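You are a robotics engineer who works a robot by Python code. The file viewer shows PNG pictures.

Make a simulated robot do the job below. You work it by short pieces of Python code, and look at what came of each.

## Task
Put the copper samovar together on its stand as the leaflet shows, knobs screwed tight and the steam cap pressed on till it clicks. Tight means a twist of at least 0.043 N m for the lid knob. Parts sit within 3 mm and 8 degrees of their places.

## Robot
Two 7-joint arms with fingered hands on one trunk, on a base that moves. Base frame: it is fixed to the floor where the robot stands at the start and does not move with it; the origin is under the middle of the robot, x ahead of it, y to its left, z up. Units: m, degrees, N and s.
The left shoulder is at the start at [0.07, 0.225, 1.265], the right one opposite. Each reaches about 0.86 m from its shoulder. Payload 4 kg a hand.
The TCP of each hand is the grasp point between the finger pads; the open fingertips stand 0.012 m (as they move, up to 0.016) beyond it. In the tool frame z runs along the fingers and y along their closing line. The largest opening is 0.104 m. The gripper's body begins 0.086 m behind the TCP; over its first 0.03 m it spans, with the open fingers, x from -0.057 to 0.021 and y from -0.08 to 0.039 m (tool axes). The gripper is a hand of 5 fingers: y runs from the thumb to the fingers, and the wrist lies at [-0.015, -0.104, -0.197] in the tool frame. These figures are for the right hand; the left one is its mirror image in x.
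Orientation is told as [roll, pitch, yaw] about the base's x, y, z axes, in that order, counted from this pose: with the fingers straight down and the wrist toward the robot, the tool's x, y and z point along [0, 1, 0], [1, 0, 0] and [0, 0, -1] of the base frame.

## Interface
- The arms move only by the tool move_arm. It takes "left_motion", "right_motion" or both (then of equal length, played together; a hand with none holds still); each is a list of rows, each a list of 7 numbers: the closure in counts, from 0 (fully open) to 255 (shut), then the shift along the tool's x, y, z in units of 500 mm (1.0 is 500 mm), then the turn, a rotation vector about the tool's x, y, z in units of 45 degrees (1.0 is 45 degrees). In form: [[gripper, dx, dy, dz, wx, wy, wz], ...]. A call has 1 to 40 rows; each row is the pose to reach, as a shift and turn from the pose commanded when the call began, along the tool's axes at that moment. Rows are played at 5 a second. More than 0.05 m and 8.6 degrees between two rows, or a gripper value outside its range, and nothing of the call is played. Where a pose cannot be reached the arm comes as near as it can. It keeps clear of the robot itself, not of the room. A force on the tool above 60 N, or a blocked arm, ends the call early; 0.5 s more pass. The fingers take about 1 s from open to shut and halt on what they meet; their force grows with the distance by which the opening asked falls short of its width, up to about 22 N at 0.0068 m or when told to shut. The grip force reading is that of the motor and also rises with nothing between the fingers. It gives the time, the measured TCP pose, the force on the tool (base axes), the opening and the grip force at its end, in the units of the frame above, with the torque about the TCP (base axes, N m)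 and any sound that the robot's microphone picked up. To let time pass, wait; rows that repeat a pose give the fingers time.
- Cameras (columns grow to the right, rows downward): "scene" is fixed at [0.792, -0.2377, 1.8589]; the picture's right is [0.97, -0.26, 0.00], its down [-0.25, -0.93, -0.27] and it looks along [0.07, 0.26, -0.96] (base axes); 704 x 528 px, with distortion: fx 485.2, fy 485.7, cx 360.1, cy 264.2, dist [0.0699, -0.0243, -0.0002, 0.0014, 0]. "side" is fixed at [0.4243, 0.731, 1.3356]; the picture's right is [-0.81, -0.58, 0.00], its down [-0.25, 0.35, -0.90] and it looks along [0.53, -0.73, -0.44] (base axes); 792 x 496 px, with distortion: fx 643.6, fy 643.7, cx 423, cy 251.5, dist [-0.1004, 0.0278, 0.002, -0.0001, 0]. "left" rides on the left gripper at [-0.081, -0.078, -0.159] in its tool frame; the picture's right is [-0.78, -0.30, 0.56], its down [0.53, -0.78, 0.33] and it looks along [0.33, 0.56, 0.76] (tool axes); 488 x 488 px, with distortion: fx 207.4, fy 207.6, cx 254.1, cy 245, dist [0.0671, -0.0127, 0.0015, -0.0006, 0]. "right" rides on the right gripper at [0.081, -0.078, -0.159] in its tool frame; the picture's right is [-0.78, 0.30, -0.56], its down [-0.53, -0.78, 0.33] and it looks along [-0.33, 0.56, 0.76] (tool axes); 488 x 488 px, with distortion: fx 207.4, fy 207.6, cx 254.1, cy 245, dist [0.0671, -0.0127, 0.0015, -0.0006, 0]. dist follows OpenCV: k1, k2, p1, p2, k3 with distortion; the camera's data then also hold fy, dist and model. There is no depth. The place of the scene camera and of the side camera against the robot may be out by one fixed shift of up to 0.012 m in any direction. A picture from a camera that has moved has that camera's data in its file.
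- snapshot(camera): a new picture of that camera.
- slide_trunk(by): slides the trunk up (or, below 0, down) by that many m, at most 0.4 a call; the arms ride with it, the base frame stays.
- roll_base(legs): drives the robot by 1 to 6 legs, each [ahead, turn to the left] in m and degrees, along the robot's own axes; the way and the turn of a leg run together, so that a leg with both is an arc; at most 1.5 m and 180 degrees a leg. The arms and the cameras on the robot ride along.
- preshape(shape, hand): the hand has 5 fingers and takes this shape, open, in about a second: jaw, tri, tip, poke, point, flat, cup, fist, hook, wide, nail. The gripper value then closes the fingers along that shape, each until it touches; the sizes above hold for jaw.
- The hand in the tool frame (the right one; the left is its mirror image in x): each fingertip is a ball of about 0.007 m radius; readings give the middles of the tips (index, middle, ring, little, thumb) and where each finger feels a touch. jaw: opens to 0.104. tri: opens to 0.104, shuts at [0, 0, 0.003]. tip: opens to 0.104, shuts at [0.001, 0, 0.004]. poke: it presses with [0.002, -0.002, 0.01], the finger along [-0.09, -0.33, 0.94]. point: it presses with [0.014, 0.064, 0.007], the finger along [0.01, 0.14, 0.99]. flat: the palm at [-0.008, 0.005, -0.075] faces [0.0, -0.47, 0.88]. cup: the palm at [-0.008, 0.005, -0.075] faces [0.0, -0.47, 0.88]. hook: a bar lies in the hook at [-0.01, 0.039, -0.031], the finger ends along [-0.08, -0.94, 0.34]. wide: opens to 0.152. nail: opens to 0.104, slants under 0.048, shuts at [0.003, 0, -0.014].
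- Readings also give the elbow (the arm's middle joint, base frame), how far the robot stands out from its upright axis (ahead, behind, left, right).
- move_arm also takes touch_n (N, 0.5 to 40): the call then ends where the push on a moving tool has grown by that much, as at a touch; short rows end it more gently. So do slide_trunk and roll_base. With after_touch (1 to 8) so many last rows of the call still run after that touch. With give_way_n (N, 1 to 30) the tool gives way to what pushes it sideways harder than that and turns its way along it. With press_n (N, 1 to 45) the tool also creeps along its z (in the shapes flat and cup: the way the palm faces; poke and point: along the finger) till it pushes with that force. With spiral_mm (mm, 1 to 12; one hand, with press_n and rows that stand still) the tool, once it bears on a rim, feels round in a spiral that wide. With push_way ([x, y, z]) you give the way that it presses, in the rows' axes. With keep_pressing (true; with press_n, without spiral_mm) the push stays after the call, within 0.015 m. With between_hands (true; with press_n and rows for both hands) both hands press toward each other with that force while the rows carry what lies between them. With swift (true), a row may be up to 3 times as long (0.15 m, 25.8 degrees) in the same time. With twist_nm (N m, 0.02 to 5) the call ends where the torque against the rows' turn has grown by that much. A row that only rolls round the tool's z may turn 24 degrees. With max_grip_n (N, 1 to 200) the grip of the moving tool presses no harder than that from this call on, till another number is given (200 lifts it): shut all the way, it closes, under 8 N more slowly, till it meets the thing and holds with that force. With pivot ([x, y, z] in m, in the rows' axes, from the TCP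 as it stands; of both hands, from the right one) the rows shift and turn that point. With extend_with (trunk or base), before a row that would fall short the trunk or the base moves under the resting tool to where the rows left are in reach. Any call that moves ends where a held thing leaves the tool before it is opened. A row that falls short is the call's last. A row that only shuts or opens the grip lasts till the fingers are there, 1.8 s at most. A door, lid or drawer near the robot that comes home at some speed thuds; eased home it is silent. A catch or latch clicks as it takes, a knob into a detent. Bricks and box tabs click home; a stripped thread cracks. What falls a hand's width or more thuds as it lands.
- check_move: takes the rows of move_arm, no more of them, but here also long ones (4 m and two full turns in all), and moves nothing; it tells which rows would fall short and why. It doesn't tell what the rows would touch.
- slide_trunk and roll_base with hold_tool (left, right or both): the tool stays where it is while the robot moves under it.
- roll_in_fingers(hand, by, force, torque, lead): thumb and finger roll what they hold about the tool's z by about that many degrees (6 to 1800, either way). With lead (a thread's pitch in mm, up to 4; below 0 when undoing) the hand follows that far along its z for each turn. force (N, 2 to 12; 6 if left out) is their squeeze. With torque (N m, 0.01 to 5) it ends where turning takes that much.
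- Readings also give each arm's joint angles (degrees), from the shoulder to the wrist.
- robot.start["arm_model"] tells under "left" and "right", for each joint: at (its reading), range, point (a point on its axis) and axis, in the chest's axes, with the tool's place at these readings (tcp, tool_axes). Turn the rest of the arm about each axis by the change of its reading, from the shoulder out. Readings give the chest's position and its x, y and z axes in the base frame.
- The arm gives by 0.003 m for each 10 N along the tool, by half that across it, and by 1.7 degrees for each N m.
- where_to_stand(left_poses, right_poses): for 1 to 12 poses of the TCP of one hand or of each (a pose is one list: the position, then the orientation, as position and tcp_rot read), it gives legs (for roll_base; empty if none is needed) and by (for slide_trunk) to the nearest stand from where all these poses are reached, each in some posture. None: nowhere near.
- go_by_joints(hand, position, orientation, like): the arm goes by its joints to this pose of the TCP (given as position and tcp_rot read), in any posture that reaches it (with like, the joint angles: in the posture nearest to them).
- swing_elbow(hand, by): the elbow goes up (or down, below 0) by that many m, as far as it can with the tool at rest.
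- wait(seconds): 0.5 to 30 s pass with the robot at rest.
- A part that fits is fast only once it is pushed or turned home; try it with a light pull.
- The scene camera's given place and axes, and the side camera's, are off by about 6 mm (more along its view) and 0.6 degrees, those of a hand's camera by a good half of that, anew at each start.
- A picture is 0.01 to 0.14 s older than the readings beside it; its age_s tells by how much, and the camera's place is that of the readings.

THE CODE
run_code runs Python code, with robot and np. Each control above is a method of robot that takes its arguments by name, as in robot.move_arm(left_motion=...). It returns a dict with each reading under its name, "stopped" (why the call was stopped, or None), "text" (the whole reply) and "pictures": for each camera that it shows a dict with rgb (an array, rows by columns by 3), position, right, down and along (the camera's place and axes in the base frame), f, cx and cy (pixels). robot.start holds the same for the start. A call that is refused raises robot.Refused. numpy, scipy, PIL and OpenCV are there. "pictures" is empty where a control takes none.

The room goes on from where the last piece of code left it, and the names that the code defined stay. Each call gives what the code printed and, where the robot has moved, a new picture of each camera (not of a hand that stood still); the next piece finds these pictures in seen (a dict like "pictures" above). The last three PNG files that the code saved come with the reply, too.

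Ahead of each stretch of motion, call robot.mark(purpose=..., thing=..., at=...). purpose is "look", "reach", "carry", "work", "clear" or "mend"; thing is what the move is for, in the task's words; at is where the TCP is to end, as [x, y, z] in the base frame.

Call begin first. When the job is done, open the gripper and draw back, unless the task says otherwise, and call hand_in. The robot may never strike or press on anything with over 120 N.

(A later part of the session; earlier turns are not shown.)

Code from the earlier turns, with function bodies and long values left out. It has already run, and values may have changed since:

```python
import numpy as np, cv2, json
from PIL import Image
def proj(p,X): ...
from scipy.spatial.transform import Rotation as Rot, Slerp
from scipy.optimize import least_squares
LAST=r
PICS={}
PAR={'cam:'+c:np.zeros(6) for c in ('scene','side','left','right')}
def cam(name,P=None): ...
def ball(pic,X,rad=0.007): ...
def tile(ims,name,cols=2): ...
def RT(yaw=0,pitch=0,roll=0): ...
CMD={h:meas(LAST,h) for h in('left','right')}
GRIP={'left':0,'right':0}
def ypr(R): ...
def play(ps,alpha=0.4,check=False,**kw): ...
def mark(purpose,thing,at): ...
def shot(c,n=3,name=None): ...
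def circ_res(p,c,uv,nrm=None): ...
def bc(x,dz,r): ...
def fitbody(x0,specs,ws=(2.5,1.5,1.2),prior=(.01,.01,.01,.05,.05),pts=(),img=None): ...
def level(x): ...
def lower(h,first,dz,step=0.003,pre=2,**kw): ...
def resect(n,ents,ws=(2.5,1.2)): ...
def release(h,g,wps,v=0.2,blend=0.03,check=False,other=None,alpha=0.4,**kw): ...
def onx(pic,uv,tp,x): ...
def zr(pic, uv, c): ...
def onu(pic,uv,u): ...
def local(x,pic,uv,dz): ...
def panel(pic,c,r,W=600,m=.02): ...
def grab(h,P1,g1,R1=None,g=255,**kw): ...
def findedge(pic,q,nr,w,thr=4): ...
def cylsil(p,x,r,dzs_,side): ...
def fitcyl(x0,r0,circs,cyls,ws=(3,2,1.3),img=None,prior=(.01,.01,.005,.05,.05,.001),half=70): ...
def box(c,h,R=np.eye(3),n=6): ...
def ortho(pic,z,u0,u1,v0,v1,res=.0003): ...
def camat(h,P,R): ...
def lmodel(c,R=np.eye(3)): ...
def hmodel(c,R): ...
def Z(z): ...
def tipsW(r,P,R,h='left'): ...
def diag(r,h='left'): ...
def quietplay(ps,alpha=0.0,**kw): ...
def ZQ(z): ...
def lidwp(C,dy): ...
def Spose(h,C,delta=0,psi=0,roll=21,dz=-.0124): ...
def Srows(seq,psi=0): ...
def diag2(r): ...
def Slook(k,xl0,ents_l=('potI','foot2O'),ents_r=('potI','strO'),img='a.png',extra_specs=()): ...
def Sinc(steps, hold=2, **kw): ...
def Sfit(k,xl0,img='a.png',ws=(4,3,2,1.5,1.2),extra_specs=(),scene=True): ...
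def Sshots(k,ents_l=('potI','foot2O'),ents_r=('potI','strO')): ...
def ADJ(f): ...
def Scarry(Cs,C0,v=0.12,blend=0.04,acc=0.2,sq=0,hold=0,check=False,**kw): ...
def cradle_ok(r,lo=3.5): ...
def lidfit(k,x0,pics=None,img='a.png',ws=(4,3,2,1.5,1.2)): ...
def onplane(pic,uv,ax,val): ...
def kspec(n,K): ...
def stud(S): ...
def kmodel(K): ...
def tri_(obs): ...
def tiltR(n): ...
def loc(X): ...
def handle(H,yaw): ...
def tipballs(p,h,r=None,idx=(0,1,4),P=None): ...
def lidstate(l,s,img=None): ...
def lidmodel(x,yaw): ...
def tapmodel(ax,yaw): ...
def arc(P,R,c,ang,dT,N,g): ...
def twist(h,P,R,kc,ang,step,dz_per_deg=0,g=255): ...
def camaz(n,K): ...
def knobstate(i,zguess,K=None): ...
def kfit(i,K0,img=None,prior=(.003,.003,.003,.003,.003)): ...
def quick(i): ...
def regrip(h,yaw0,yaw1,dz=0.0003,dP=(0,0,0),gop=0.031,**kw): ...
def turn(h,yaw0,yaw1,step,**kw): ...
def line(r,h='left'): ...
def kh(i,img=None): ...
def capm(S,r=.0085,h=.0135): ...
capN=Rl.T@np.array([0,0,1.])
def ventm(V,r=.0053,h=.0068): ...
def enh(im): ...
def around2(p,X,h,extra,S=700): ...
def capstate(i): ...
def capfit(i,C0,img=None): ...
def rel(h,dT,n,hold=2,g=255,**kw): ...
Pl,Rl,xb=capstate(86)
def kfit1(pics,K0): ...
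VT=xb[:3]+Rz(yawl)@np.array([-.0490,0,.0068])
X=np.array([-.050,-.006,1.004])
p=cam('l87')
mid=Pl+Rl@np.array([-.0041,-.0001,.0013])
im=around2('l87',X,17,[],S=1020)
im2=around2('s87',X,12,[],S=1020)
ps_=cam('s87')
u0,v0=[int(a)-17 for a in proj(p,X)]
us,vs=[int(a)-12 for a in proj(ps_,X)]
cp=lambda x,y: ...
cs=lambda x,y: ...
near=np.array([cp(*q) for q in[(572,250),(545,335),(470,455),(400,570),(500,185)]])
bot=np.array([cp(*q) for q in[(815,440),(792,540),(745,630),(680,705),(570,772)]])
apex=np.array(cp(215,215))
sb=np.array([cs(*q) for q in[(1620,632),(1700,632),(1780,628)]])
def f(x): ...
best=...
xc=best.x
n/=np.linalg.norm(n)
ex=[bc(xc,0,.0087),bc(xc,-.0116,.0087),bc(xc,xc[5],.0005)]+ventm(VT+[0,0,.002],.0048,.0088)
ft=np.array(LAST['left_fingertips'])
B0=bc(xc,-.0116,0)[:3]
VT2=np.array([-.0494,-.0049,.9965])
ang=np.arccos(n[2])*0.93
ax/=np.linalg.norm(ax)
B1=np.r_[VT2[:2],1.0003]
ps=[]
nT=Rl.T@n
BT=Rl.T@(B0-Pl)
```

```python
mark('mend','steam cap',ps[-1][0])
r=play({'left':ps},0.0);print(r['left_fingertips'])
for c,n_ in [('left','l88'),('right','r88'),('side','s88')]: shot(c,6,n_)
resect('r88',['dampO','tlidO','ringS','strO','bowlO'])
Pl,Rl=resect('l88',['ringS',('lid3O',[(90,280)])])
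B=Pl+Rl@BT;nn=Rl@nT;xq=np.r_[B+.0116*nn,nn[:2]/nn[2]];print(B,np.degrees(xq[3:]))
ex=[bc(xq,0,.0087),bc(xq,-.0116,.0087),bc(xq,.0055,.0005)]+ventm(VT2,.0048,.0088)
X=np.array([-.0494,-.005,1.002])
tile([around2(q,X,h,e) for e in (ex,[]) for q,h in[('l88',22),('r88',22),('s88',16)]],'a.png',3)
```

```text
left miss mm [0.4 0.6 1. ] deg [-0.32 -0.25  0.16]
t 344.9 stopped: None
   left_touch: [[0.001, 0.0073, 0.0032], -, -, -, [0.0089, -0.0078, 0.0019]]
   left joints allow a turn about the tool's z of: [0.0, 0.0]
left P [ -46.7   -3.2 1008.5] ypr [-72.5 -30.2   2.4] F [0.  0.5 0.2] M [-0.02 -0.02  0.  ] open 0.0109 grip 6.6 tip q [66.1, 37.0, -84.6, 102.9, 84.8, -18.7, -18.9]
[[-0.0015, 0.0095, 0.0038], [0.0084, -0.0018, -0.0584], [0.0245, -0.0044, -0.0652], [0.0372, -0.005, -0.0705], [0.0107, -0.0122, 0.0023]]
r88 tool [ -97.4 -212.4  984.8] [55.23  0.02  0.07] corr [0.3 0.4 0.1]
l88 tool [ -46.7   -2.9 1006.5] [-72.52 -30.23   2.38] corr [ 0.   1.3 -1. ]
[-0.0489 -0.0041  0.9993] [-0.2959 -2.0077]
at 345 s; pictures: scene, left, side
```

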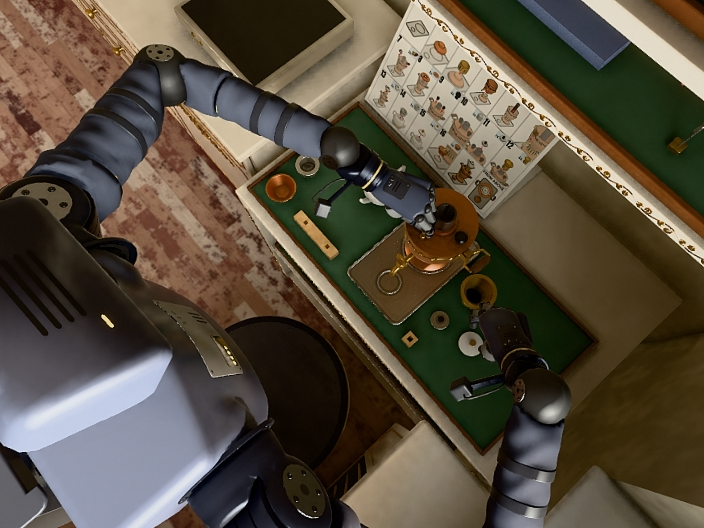

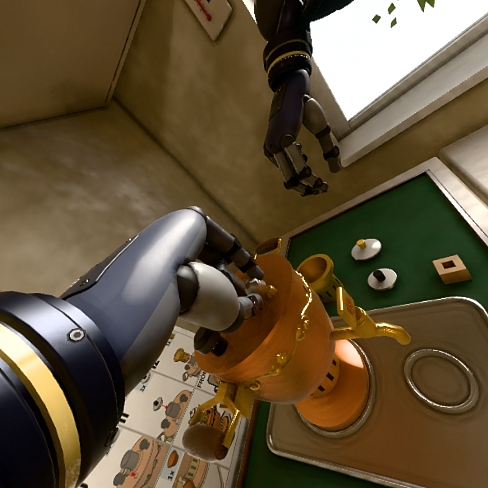

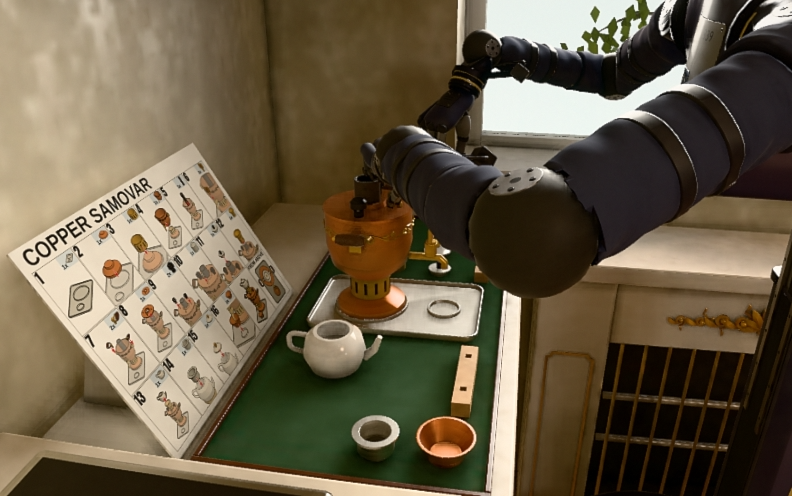

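View /workdir/runs/start0/a.png

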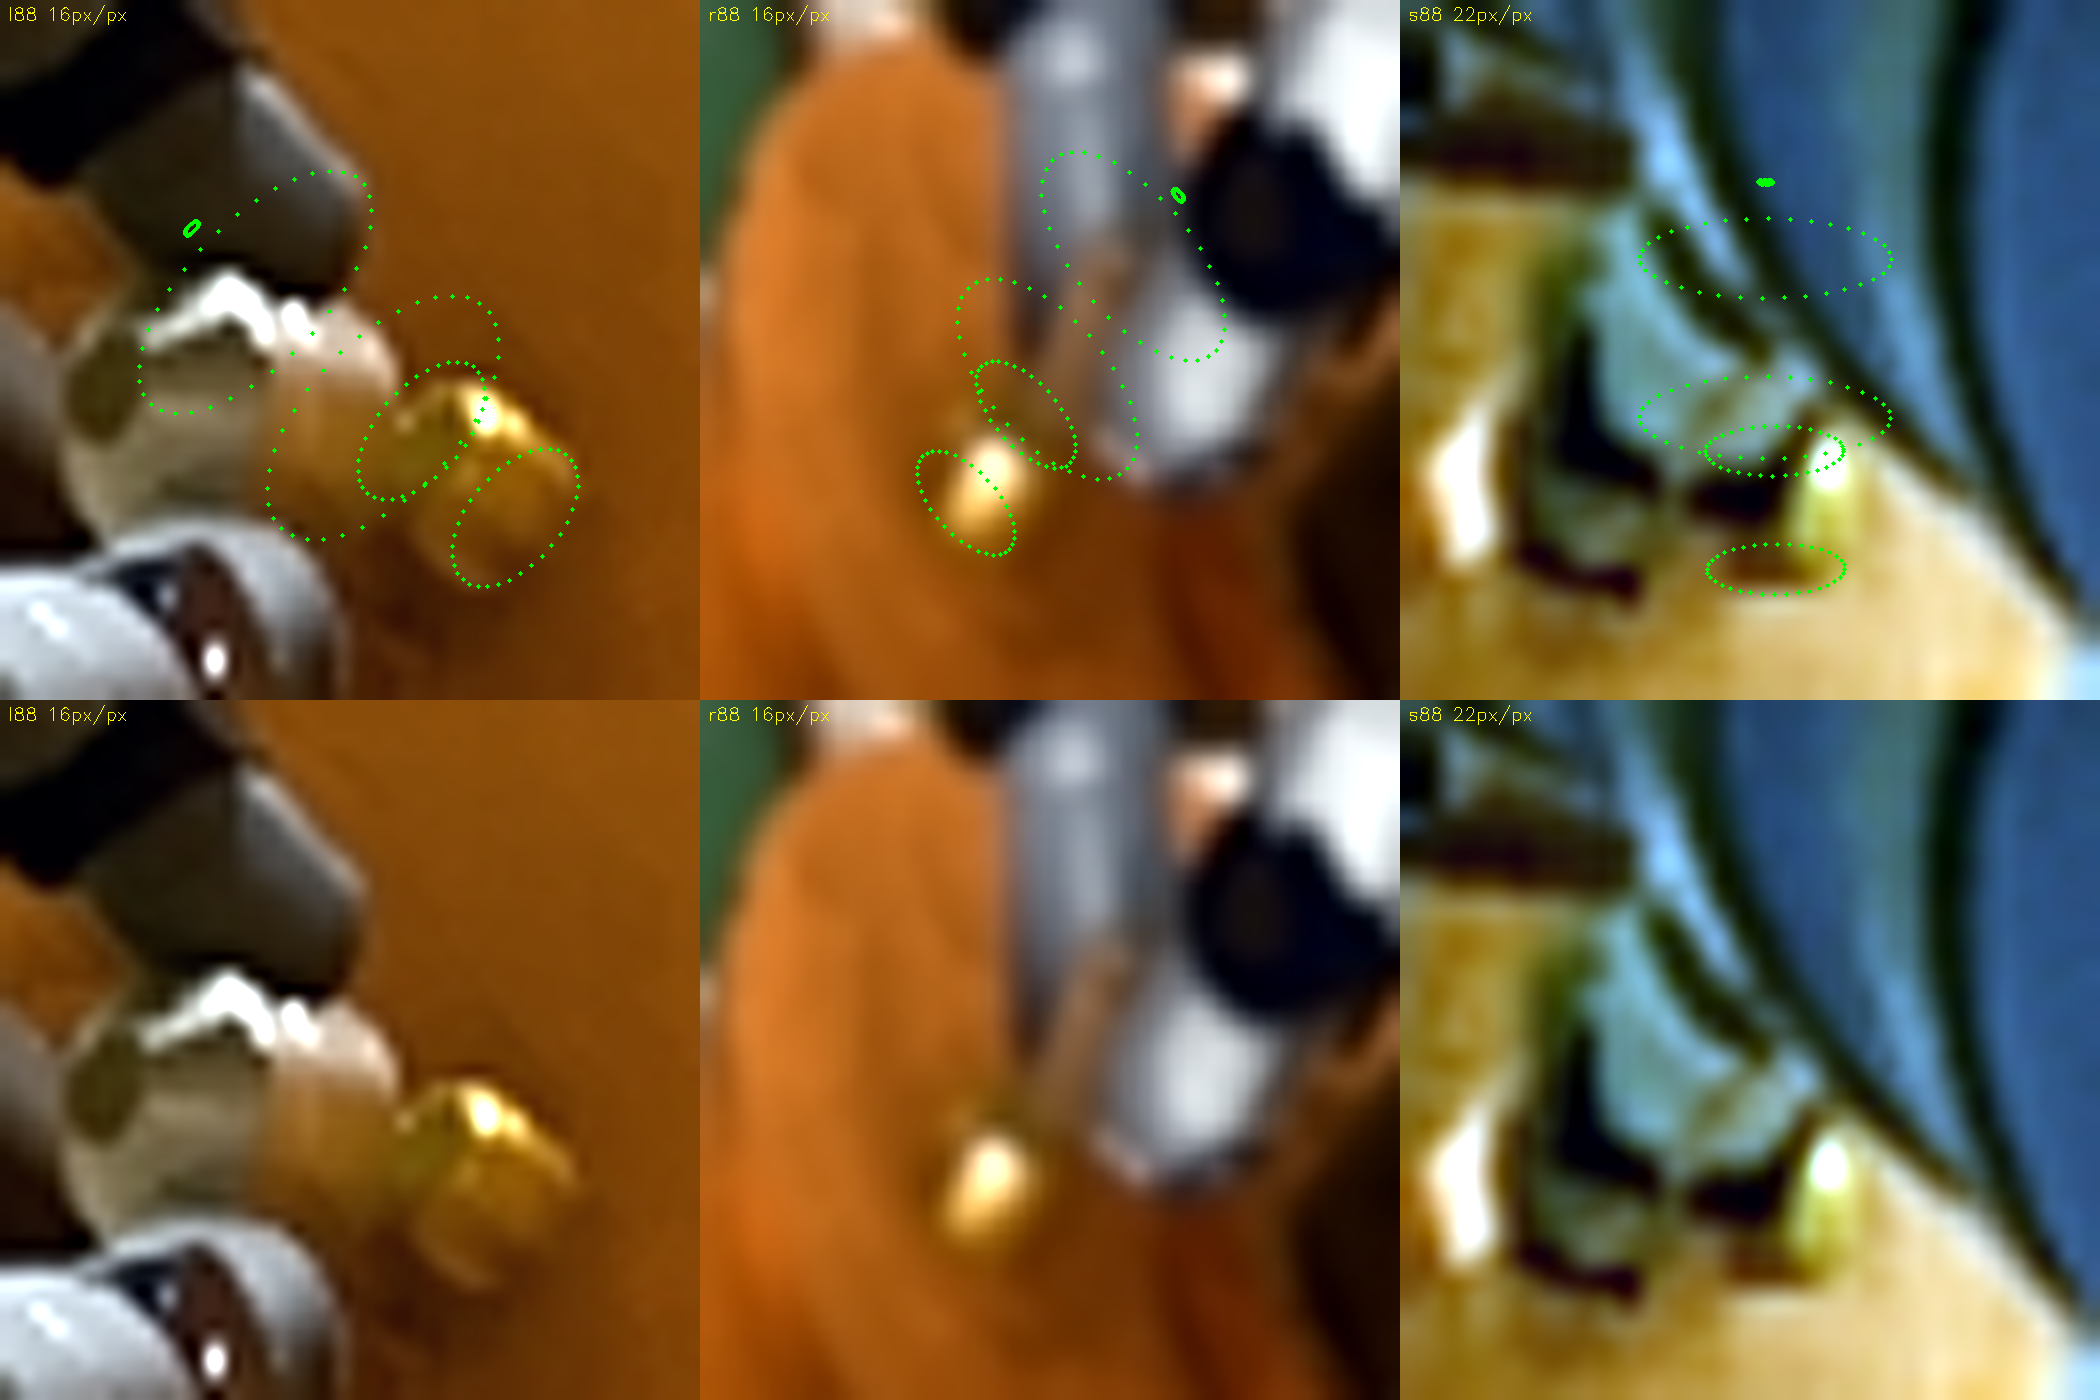

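```python
for c,n_ in [('left','l89'),('scene','c89')]: shot(c,8,n_)
PAR['pic:l89']=PAR['pic:l88'].copy()
print(np.abs(PICS['l89']['rgb'][260:310,235:285].astype(float)-PICS['l88']['rgb'][260:310,235:285]).mean())
p=cam('l89');u0,v0=[int(a)-22 for a in proj(p,X)];sc=700/44
cp=lambda x,y:(u0+(x+.5)/sc-.5,v0+(y-700+.5)/sc-.5)
ft=np.array(LAST['left_fingertips']);tc=LAST['left_touch'];mid=Pl+Rl@((np.array(tc[0])+np.array(tc[4]))/2*.5+(ft[0]+ft[4])/4);print(mid)
near=np.array([cp(*q) for q in[(250,985),(272,1030),(272,1080),(258,1140),(235,1195),(225,972)]])
far_=np.array([cp(*q) for q in[(62,1110),(65,1170),(85,1215),(110,1010)]])
bot=np.array([cp(*q) for q in[(340,1003),(375,1030),(395,1075),(398,1110),(385,1180)]])
apex=np.array(cp(138,1055))
def f(x):
    n=np.array([x[3],x[4],1.]);n/=np.linalg.norm(n);d=mid-x[:3];off=d-(d@n)*n
    return np.concatenate([circ_res(p,bc(x,0,.0087),near),circ_res(p,bc(x,0,.0087),far_),circ_res(p,bc(x,-.0116,.0087),bot),off/.001,[(d@n+.004)/.003],x[3:5]/2])
best=None
for tu in(-.1,0,.2):
  for tv in(.2,.5):
    s_=least_squares(f,np.r_[mid+[0,.001,.003],tu,tv],x_scale=[.001]*3+[.05]*2)
    if best is None or s_.cost<best.cost: best=s_
xc=best.x;n=np.array([xc[3],xc[4],1.]);n/=np.linalg.norm(n)
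print(xc[:3]*1e3,np.degrees(np.arctan(xc[3:5])),np.degrees(np.arccos(n[2])),np.abs(best.fun).round(1),'bottom',bc(xc,-.0116,0)[:3]*1e3,'n tool',Rl.T@n,'was',capN,nT)
ex=[bc(xc,0,.0087),bc(xc,-.0116,.0087),bc(xc,.0045,.0005)]+ventm(VT2,.0048,.0088)
tile([around2(q,X,h,ex+e2) for q,h in[('l89',22),('r88',22),('s88',16),('c89',14)] for e2 in[[ball(q,Pl+Rl@ft[0]),ball(q,Pl+Rl@ft[4])]]],'a.png',2)
print([(Pl+Rl@ft[i])*1e3 for i in(0,4)])
```

```text
3.0369333333333333
[-0.0418 -0.002   1.0039]
[ -41.5533    0.0385 1009.1308] [-1.0519 23.4379] 23.456636643442682 [0.2 0.3 0.1 0.1 0.1 0.4 0.1 0.3 0.5 0.5 0.2 0.1 0.4 0.6 0.8 0.4 0.2 0.1 0.5 0.  0.2] bottom [-41.358   -4.5748 998.4894] n tool [ 0.1442  0.1297 -0.981 ] was [ 0.2053 -0.0006 -0.9787] [ 0.0197  0.5306 -0.8474]
[array([ -44.8923,  -12.9754, 1007.9882]), array([-39.2605,   9.5141, 998.7967])]
at 345 s; pictures: a.png
```

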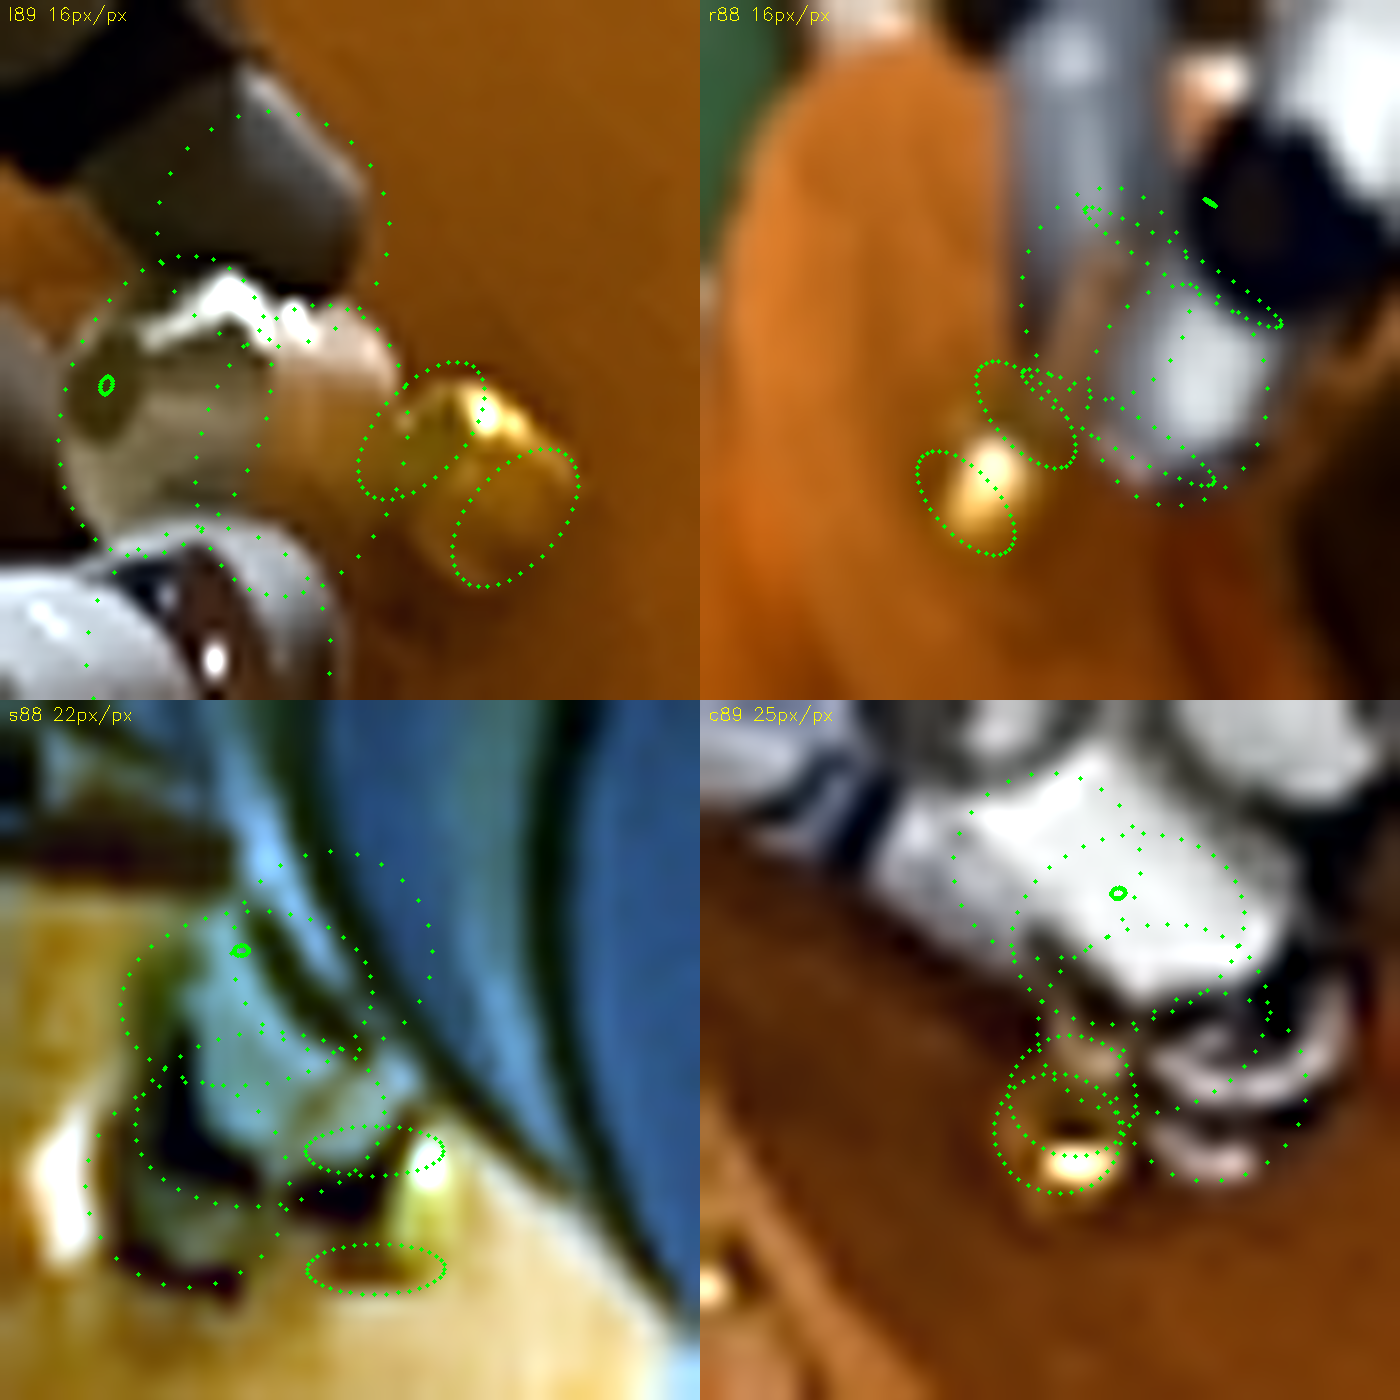

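```python
CMD['left']=(Pl,Rl)
B0=bc(xc,-.0116,0)[:3];nT=Rl.T@n;BT=Rl.T@(B0-Pl)
ax=np.cross(n,[0,0,1.]);ang=np.arccos(n[2]);ax/=np.linalg.norm(ax)
ps=[]
for s,Bk in[(.22,(-.0420,-.0046,1.0005)),(.52,(-.0445,-.0047,1.0012)),(.82,(-.0478,-.0048,1.0005)),(1,(-.0496,-.0049,.9995))]:
    D=Rot.from_rotvec(ax*ang*s).as_matrix();ps.append((np.array(Bk)+D@(Pl-B0),D@Rl,255))
mark('mend','steam cap',ps[-1][0])
r=play({'left':ps},0.0);print(r['left_fingertips'])
for c,n_ in [('left','l90'),('right','r90'),('side','s90')]: shot(c,6,n_)
resect('r90',['dampO','tlidO','ringS','strO','bowlO'])
PAR['c:lid3O'][:3]=[-.0005,-.0075,.9874]
Pl,Rl=resect('l90',['ringS','dampO','tlidO',('lid3O',[(90,280)])])
B=Pl+Rl@BT;nn=Rl@nT;xq=np.r_[B+.0116*nn,nn[:2]/nn[2]];print(B,np.degrees(xq[3:]))
ex=[bc(xq,0,.0087),bc(xq,-.0116,.0087),bc(xq,.0045,.0005)]+ventm(VT2-[0,0,.001],.005,.008)
tile([around2(q,X,h,e) for e in (ex,[]) for q,h in[('l90',22),('r90',22),('s90',16)]],'b.png',3)
```

```text
left miss mm [-0.2  1.2  1.9] deg [ 0.43 -0.23  0.03]
t 346.1 stopped: None
   left_touch: [[0.0003, 0.0084, 0.0028], -, -, -, [0.0049, -0.0087, 0.0014]]
   left joints allow a turn about the tool's z of: [170.0, -160.0]
left P [ -54.9   -5.4 1009.5] ypr [-74.5  -7.1   8.7] F [-0.3  0.6 -0.6] M [ 0.02 -0.01 -0.01] open 0.0119 grip 6.1 tip q [77.4, 28.2, -88.2, 103.9, 67.9, -44.6, 2.5]
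[[-0.0013, 0.0116, 0.0039], [0.0084, -0.0018, -0.0584], [0.0245, -0.0044, -0.0652], [0.0372, -0.005, -0.0705], [0.0066, -0.0141, 0.0022]]
r90 tool [ -97.3 -212.8  984.9] [55.23  0.01  0.07] corr [0.4 0.3 0.1]
l90 tool [ -56.1   -5.9 1008.6] [-74.53  -7.25   8.67] corr [-0.7  1.  -0.2]
[-0.0509 -0.0042  1.0005] [-0.2422 -0.2744]
at 346 s; pictures: scene, left, side
```

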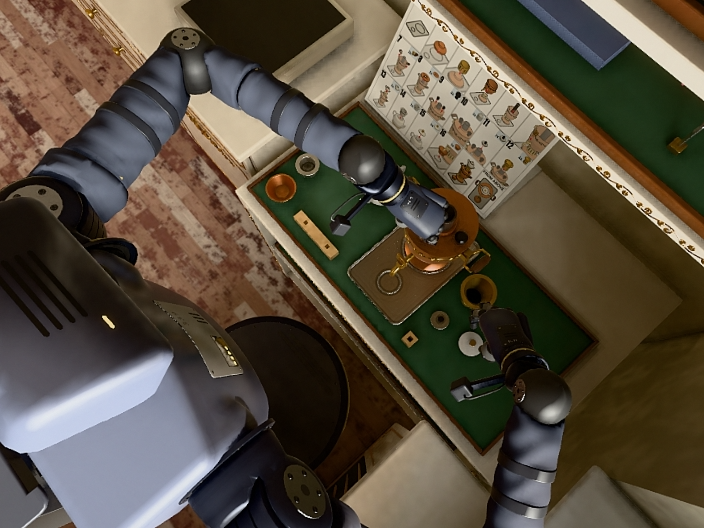

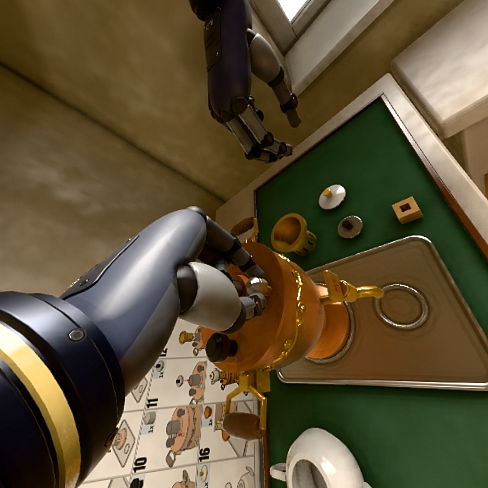

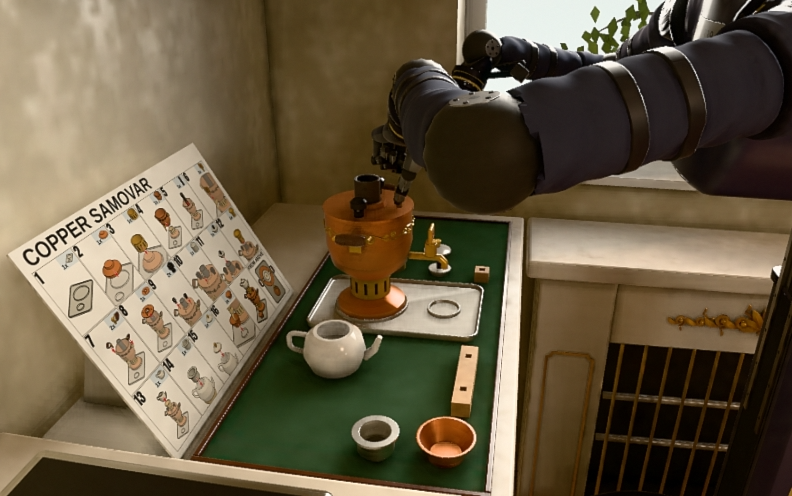

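View /workdir/runs/start0/b.png

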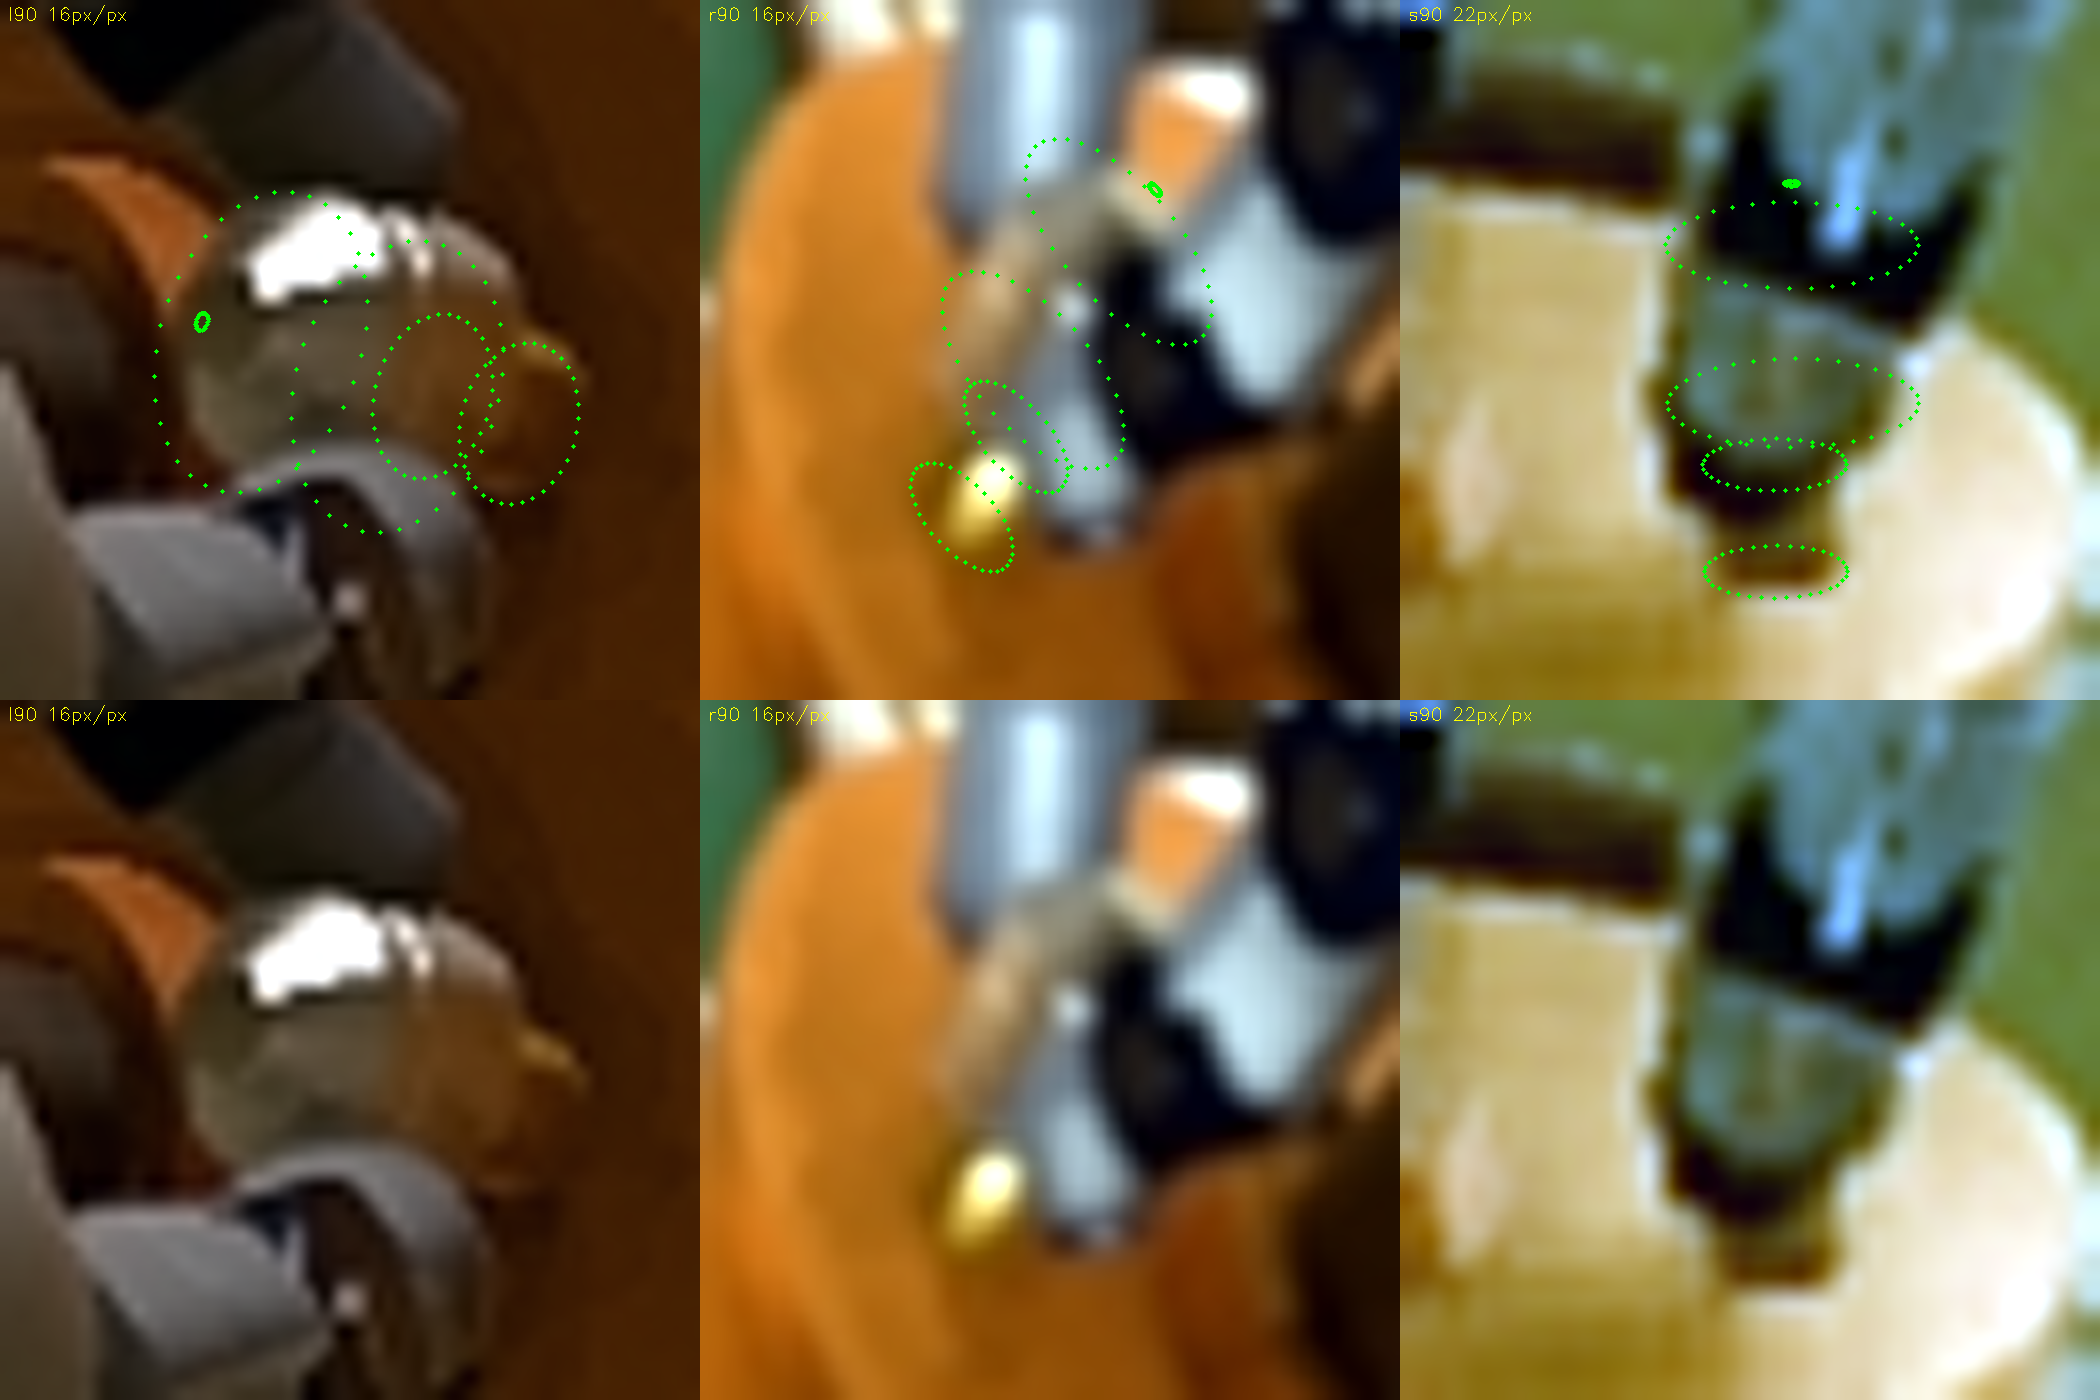

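```python
CMD['left']=(Pl,Rl)
Rv=RT(-75,-1.5,11.5)
P1=np.array([-.0496,-.0049,1.0000+.0116])-Rv@np.array([.0015,-.0005,.0010])
mark('mend','steam cap',P1)
rv=Rot.from_matrix(Rv@Rl.T).as_rotvec()
ps=[(Pl+(P1-Pl)*s,Rot.from_rotvec(rv*s).as_matrix()@Rl,255) for s in(.3,.7,1,1,1,1,1)]
r=play({'left':ps},0.0);print(r['left_fingertips'])
for c,n_ in [('left','l91'),('right','r91'),('side','s91')]: shot(c,8,n_)
resect('r91',['dampO','tlidO','ringS','strO','bowlO'])
Pl,Rl=resect('l91',['ringS','dampO','tlidO',('lid3O',[(90,280)])])
ft=np.array(r['left_fingertips']);m=(ft[0]+ft[4])/2;C0=Pl+Rl@(m+[.001,.0005,-.002]);print(C0)
def capfit(i,C0,img=None,t0=(0,0),ws=(2.5,1.5,1.2)):
    l,rr='l%d'%i,'r%d'%i;a=camaz(l,C0);b=camaz(rr,C0)
    sp=[(0,.0087,l,((a+95,a+265),),dict(thr=3)),(-.0116,.0087,l,((a-20,a+90),),dict(thr=2)),(-.0116,.0087,rr,((b-60,b+0),),dict(thr=2))]
    return fitbody(np.r_[C0,t0],sp,ws=ws,prior=(.003,.003,.002,.08,.08),img=img)
xc=capfit(91,C0)
ex=[bc(xc,0,.0087),bc(xc,-.0116,.0087),bc(xc,.0045,.0005)]+ventm(VT2-[0,0,.001],.005,.008)
tile([around2(q,X,h,e) for e in (ex,[]) for q,h in[('l91',22),('r91',22),('s91',16)]],'b.png',3)
```

```text
left miss mm [ 0.7 -1.6  1. ] deg [-0.17  0.26  0.09]
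t 347.6 stopped: None
   left_mean force: [0.08, -0.13, 0.07]
   left_touch: [[0.0002, 0.0073, 0.0027], -, -, -, [0.0047, -0.008, 0.0011]]
   right_mean force: [0.07, 0.13, -0.26]
   left joints allow a turn about the tool's z of: [170.0, -160.0]
left P [ -50.4   -7.4 1013.3] ypr [-74.9  -1.6  11.2] F [0.7 0.1 0.2] M [ 0.02 -0.02 -0.02] open 0.0119 grip 5.9 tip q [81.8, 24.8, -90.5, 102.2, 68.3, -49.6, 3.7]
[[-0.0013, 0.0116, 0.0039], [0.0084, -0.0018, -0.0584], [0.0245, -0.0044, -0.0652], [0.0372, -0.005, -0.0705], [0.0066, -0.0141, 0.0022]]
r91 tool [ -97.3 -212.5  984.8] [55.22  0.02  0.07] corr [0.4 0.4 0. ]
l91 tool [ -50.2   -6.7 1012.3] [-74.82  -1.73  11.23] corr [-0.   1.6  0. ]
[-0.0468 -0.0049  1.012 ]
pos [ -56.8    1.3 1008.7] tilt deg [-5.4  1.4] sd [11.6  5.4 11.5] [6.2 6.1] res [('l91', 21, 0.11), ('l91', 9, 0.11)]
Traceback (most recent call last):
  File "code202", line 18, in <module>
    tile([around2(q,X,h,e) for e in (ex,[]) for q,h in[('l91',22),('r91',22),('s91',16)]],'b.png',3)
          ~~~~~~~^^^^^^^^^
  File "code183", line 5, in around2
    im=cv2.resize(np.clip(PICS[p]['rgb'][v-h:v+h,u-h:u+h],0,255).astype(np.float32),(S,S),interpolation=cv2.INTER_CUBIC)
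cv2.error: OpenCV(4.12.0) /io/opencv/modules/imgproc/src/resize.cpp:4208: error: (-215:Assertion failed) !ssize.empty() in function 'resize'
at 348 s; pictures: scene, left, side
```

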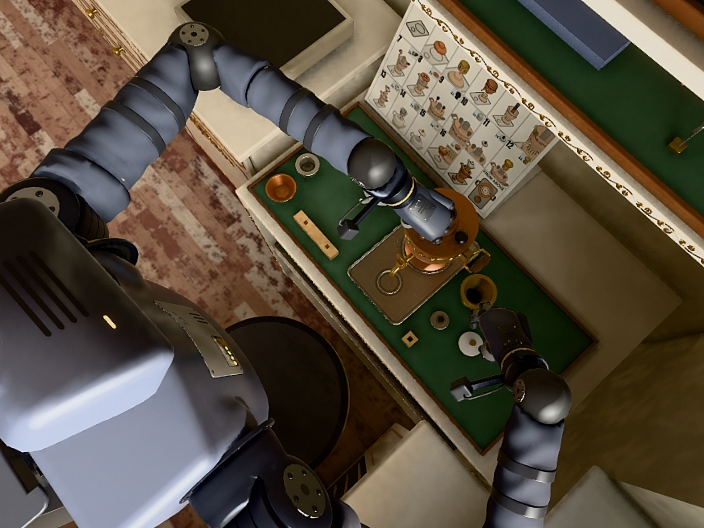

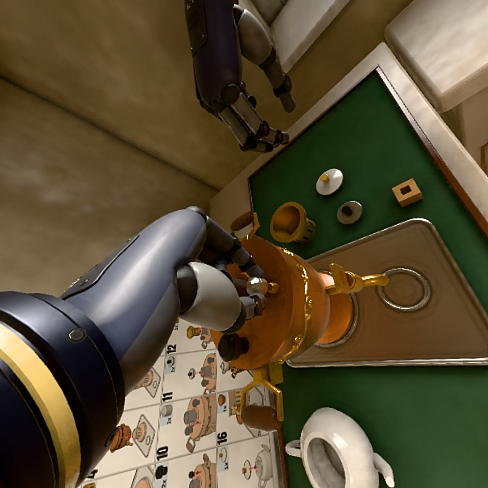

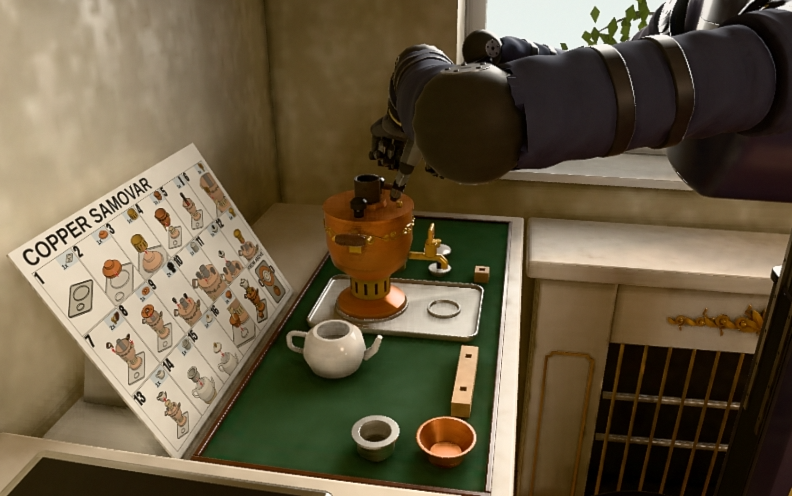

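View /workdir/runs/start0/b.png

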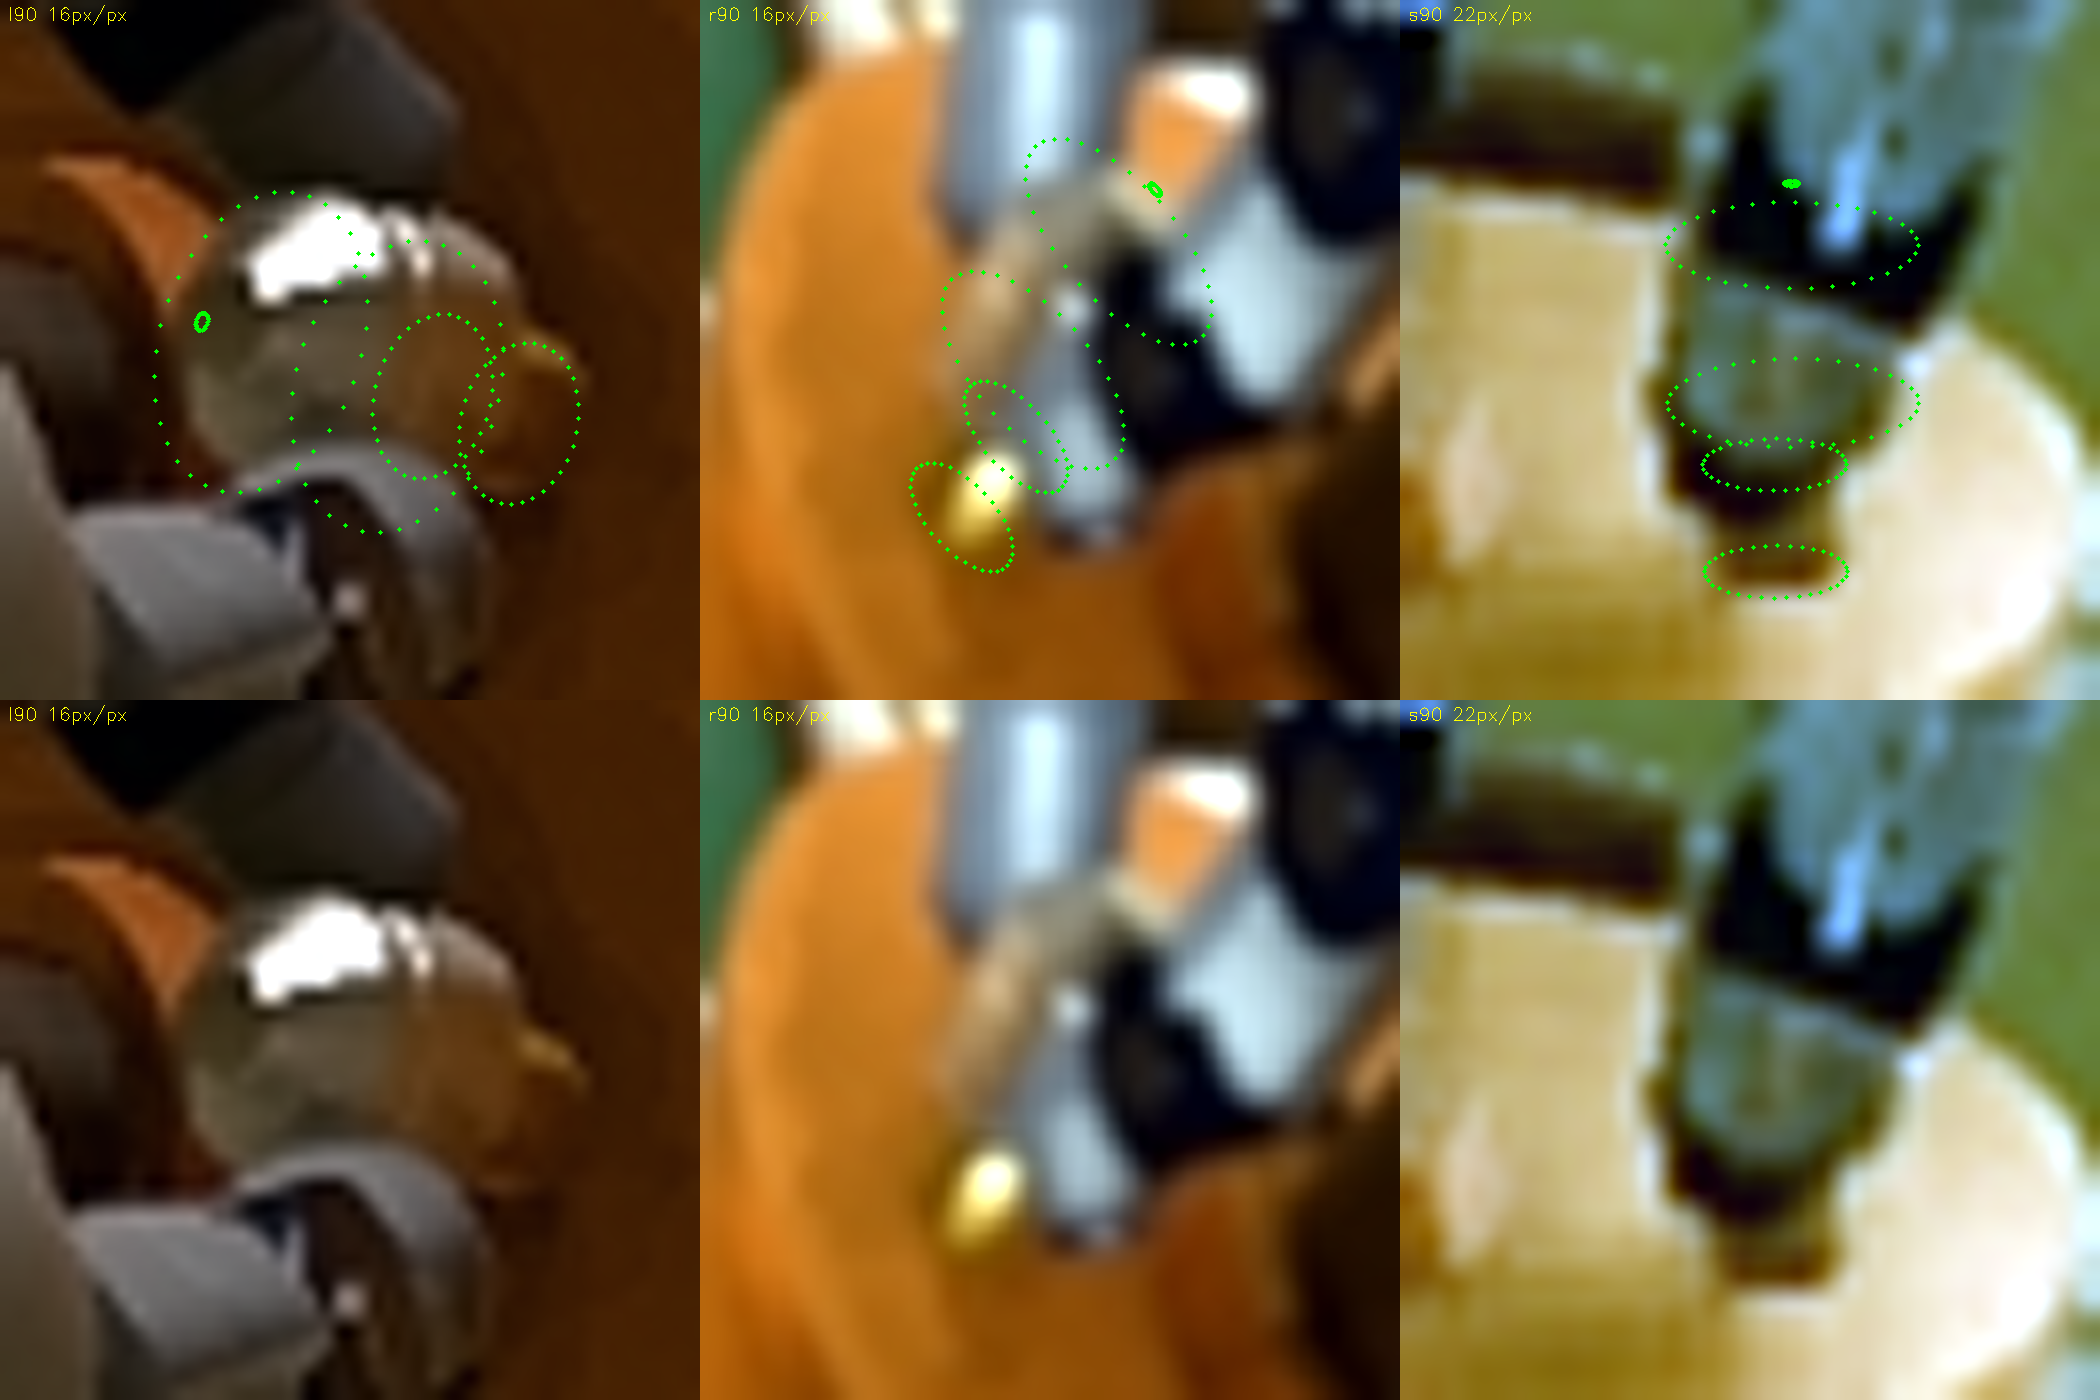

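```python
print(X)
X=np.array([-.0494,-.005,1.002])
for q in('l91','r91','s91'): print(q,proj(cam(q),X),PICS[q]['rgb'].shape)
ex=capm(C0,.0087,.0116)+ventm(VT2-[0,0,.001],.005,.008)
tile([around2(q,X,h,e) for e in (ex,[]) for q,h in[('l91',22),('r91',22),('s91',16)]],'c.png',3)
```

```text
[-0.0494 -0.005   1.002 ]
l91 [249.9533 275.5178] (488, 488, 3)
r91 [324.5634 450.0312] (488, 488, 3)
s91 [ 4.5977e+11 -3.9167e+11] (496, 792, 3)
Traceback (most recent call last):
  File "code203", line 5, in <module>
    tile([around2(q,X,h,e) for e in (ex,[]) for q,h in[('l91',22),('r91',22),('s91',16)]],'c.png',3)
          ~~~~~~~^^^^^^^^^
  File "code183", line 5, in around2
    im=cv2.resize(np.clip(PICS[p]['rgb'][v-h:v+h,u-h:u+h],0,255).astype(np.float32),(S,S),interpolation=cv2.INTER_CUBIC)
cv2.error: OpenCV(4.12.0) /io/opencv/modules/imgproc/src/resize.cpp:4208: error: (-215:Assertion failed) !ssize.empty() in function 'resize'
at 348 s; pictures: none, as the robot has not moved
```

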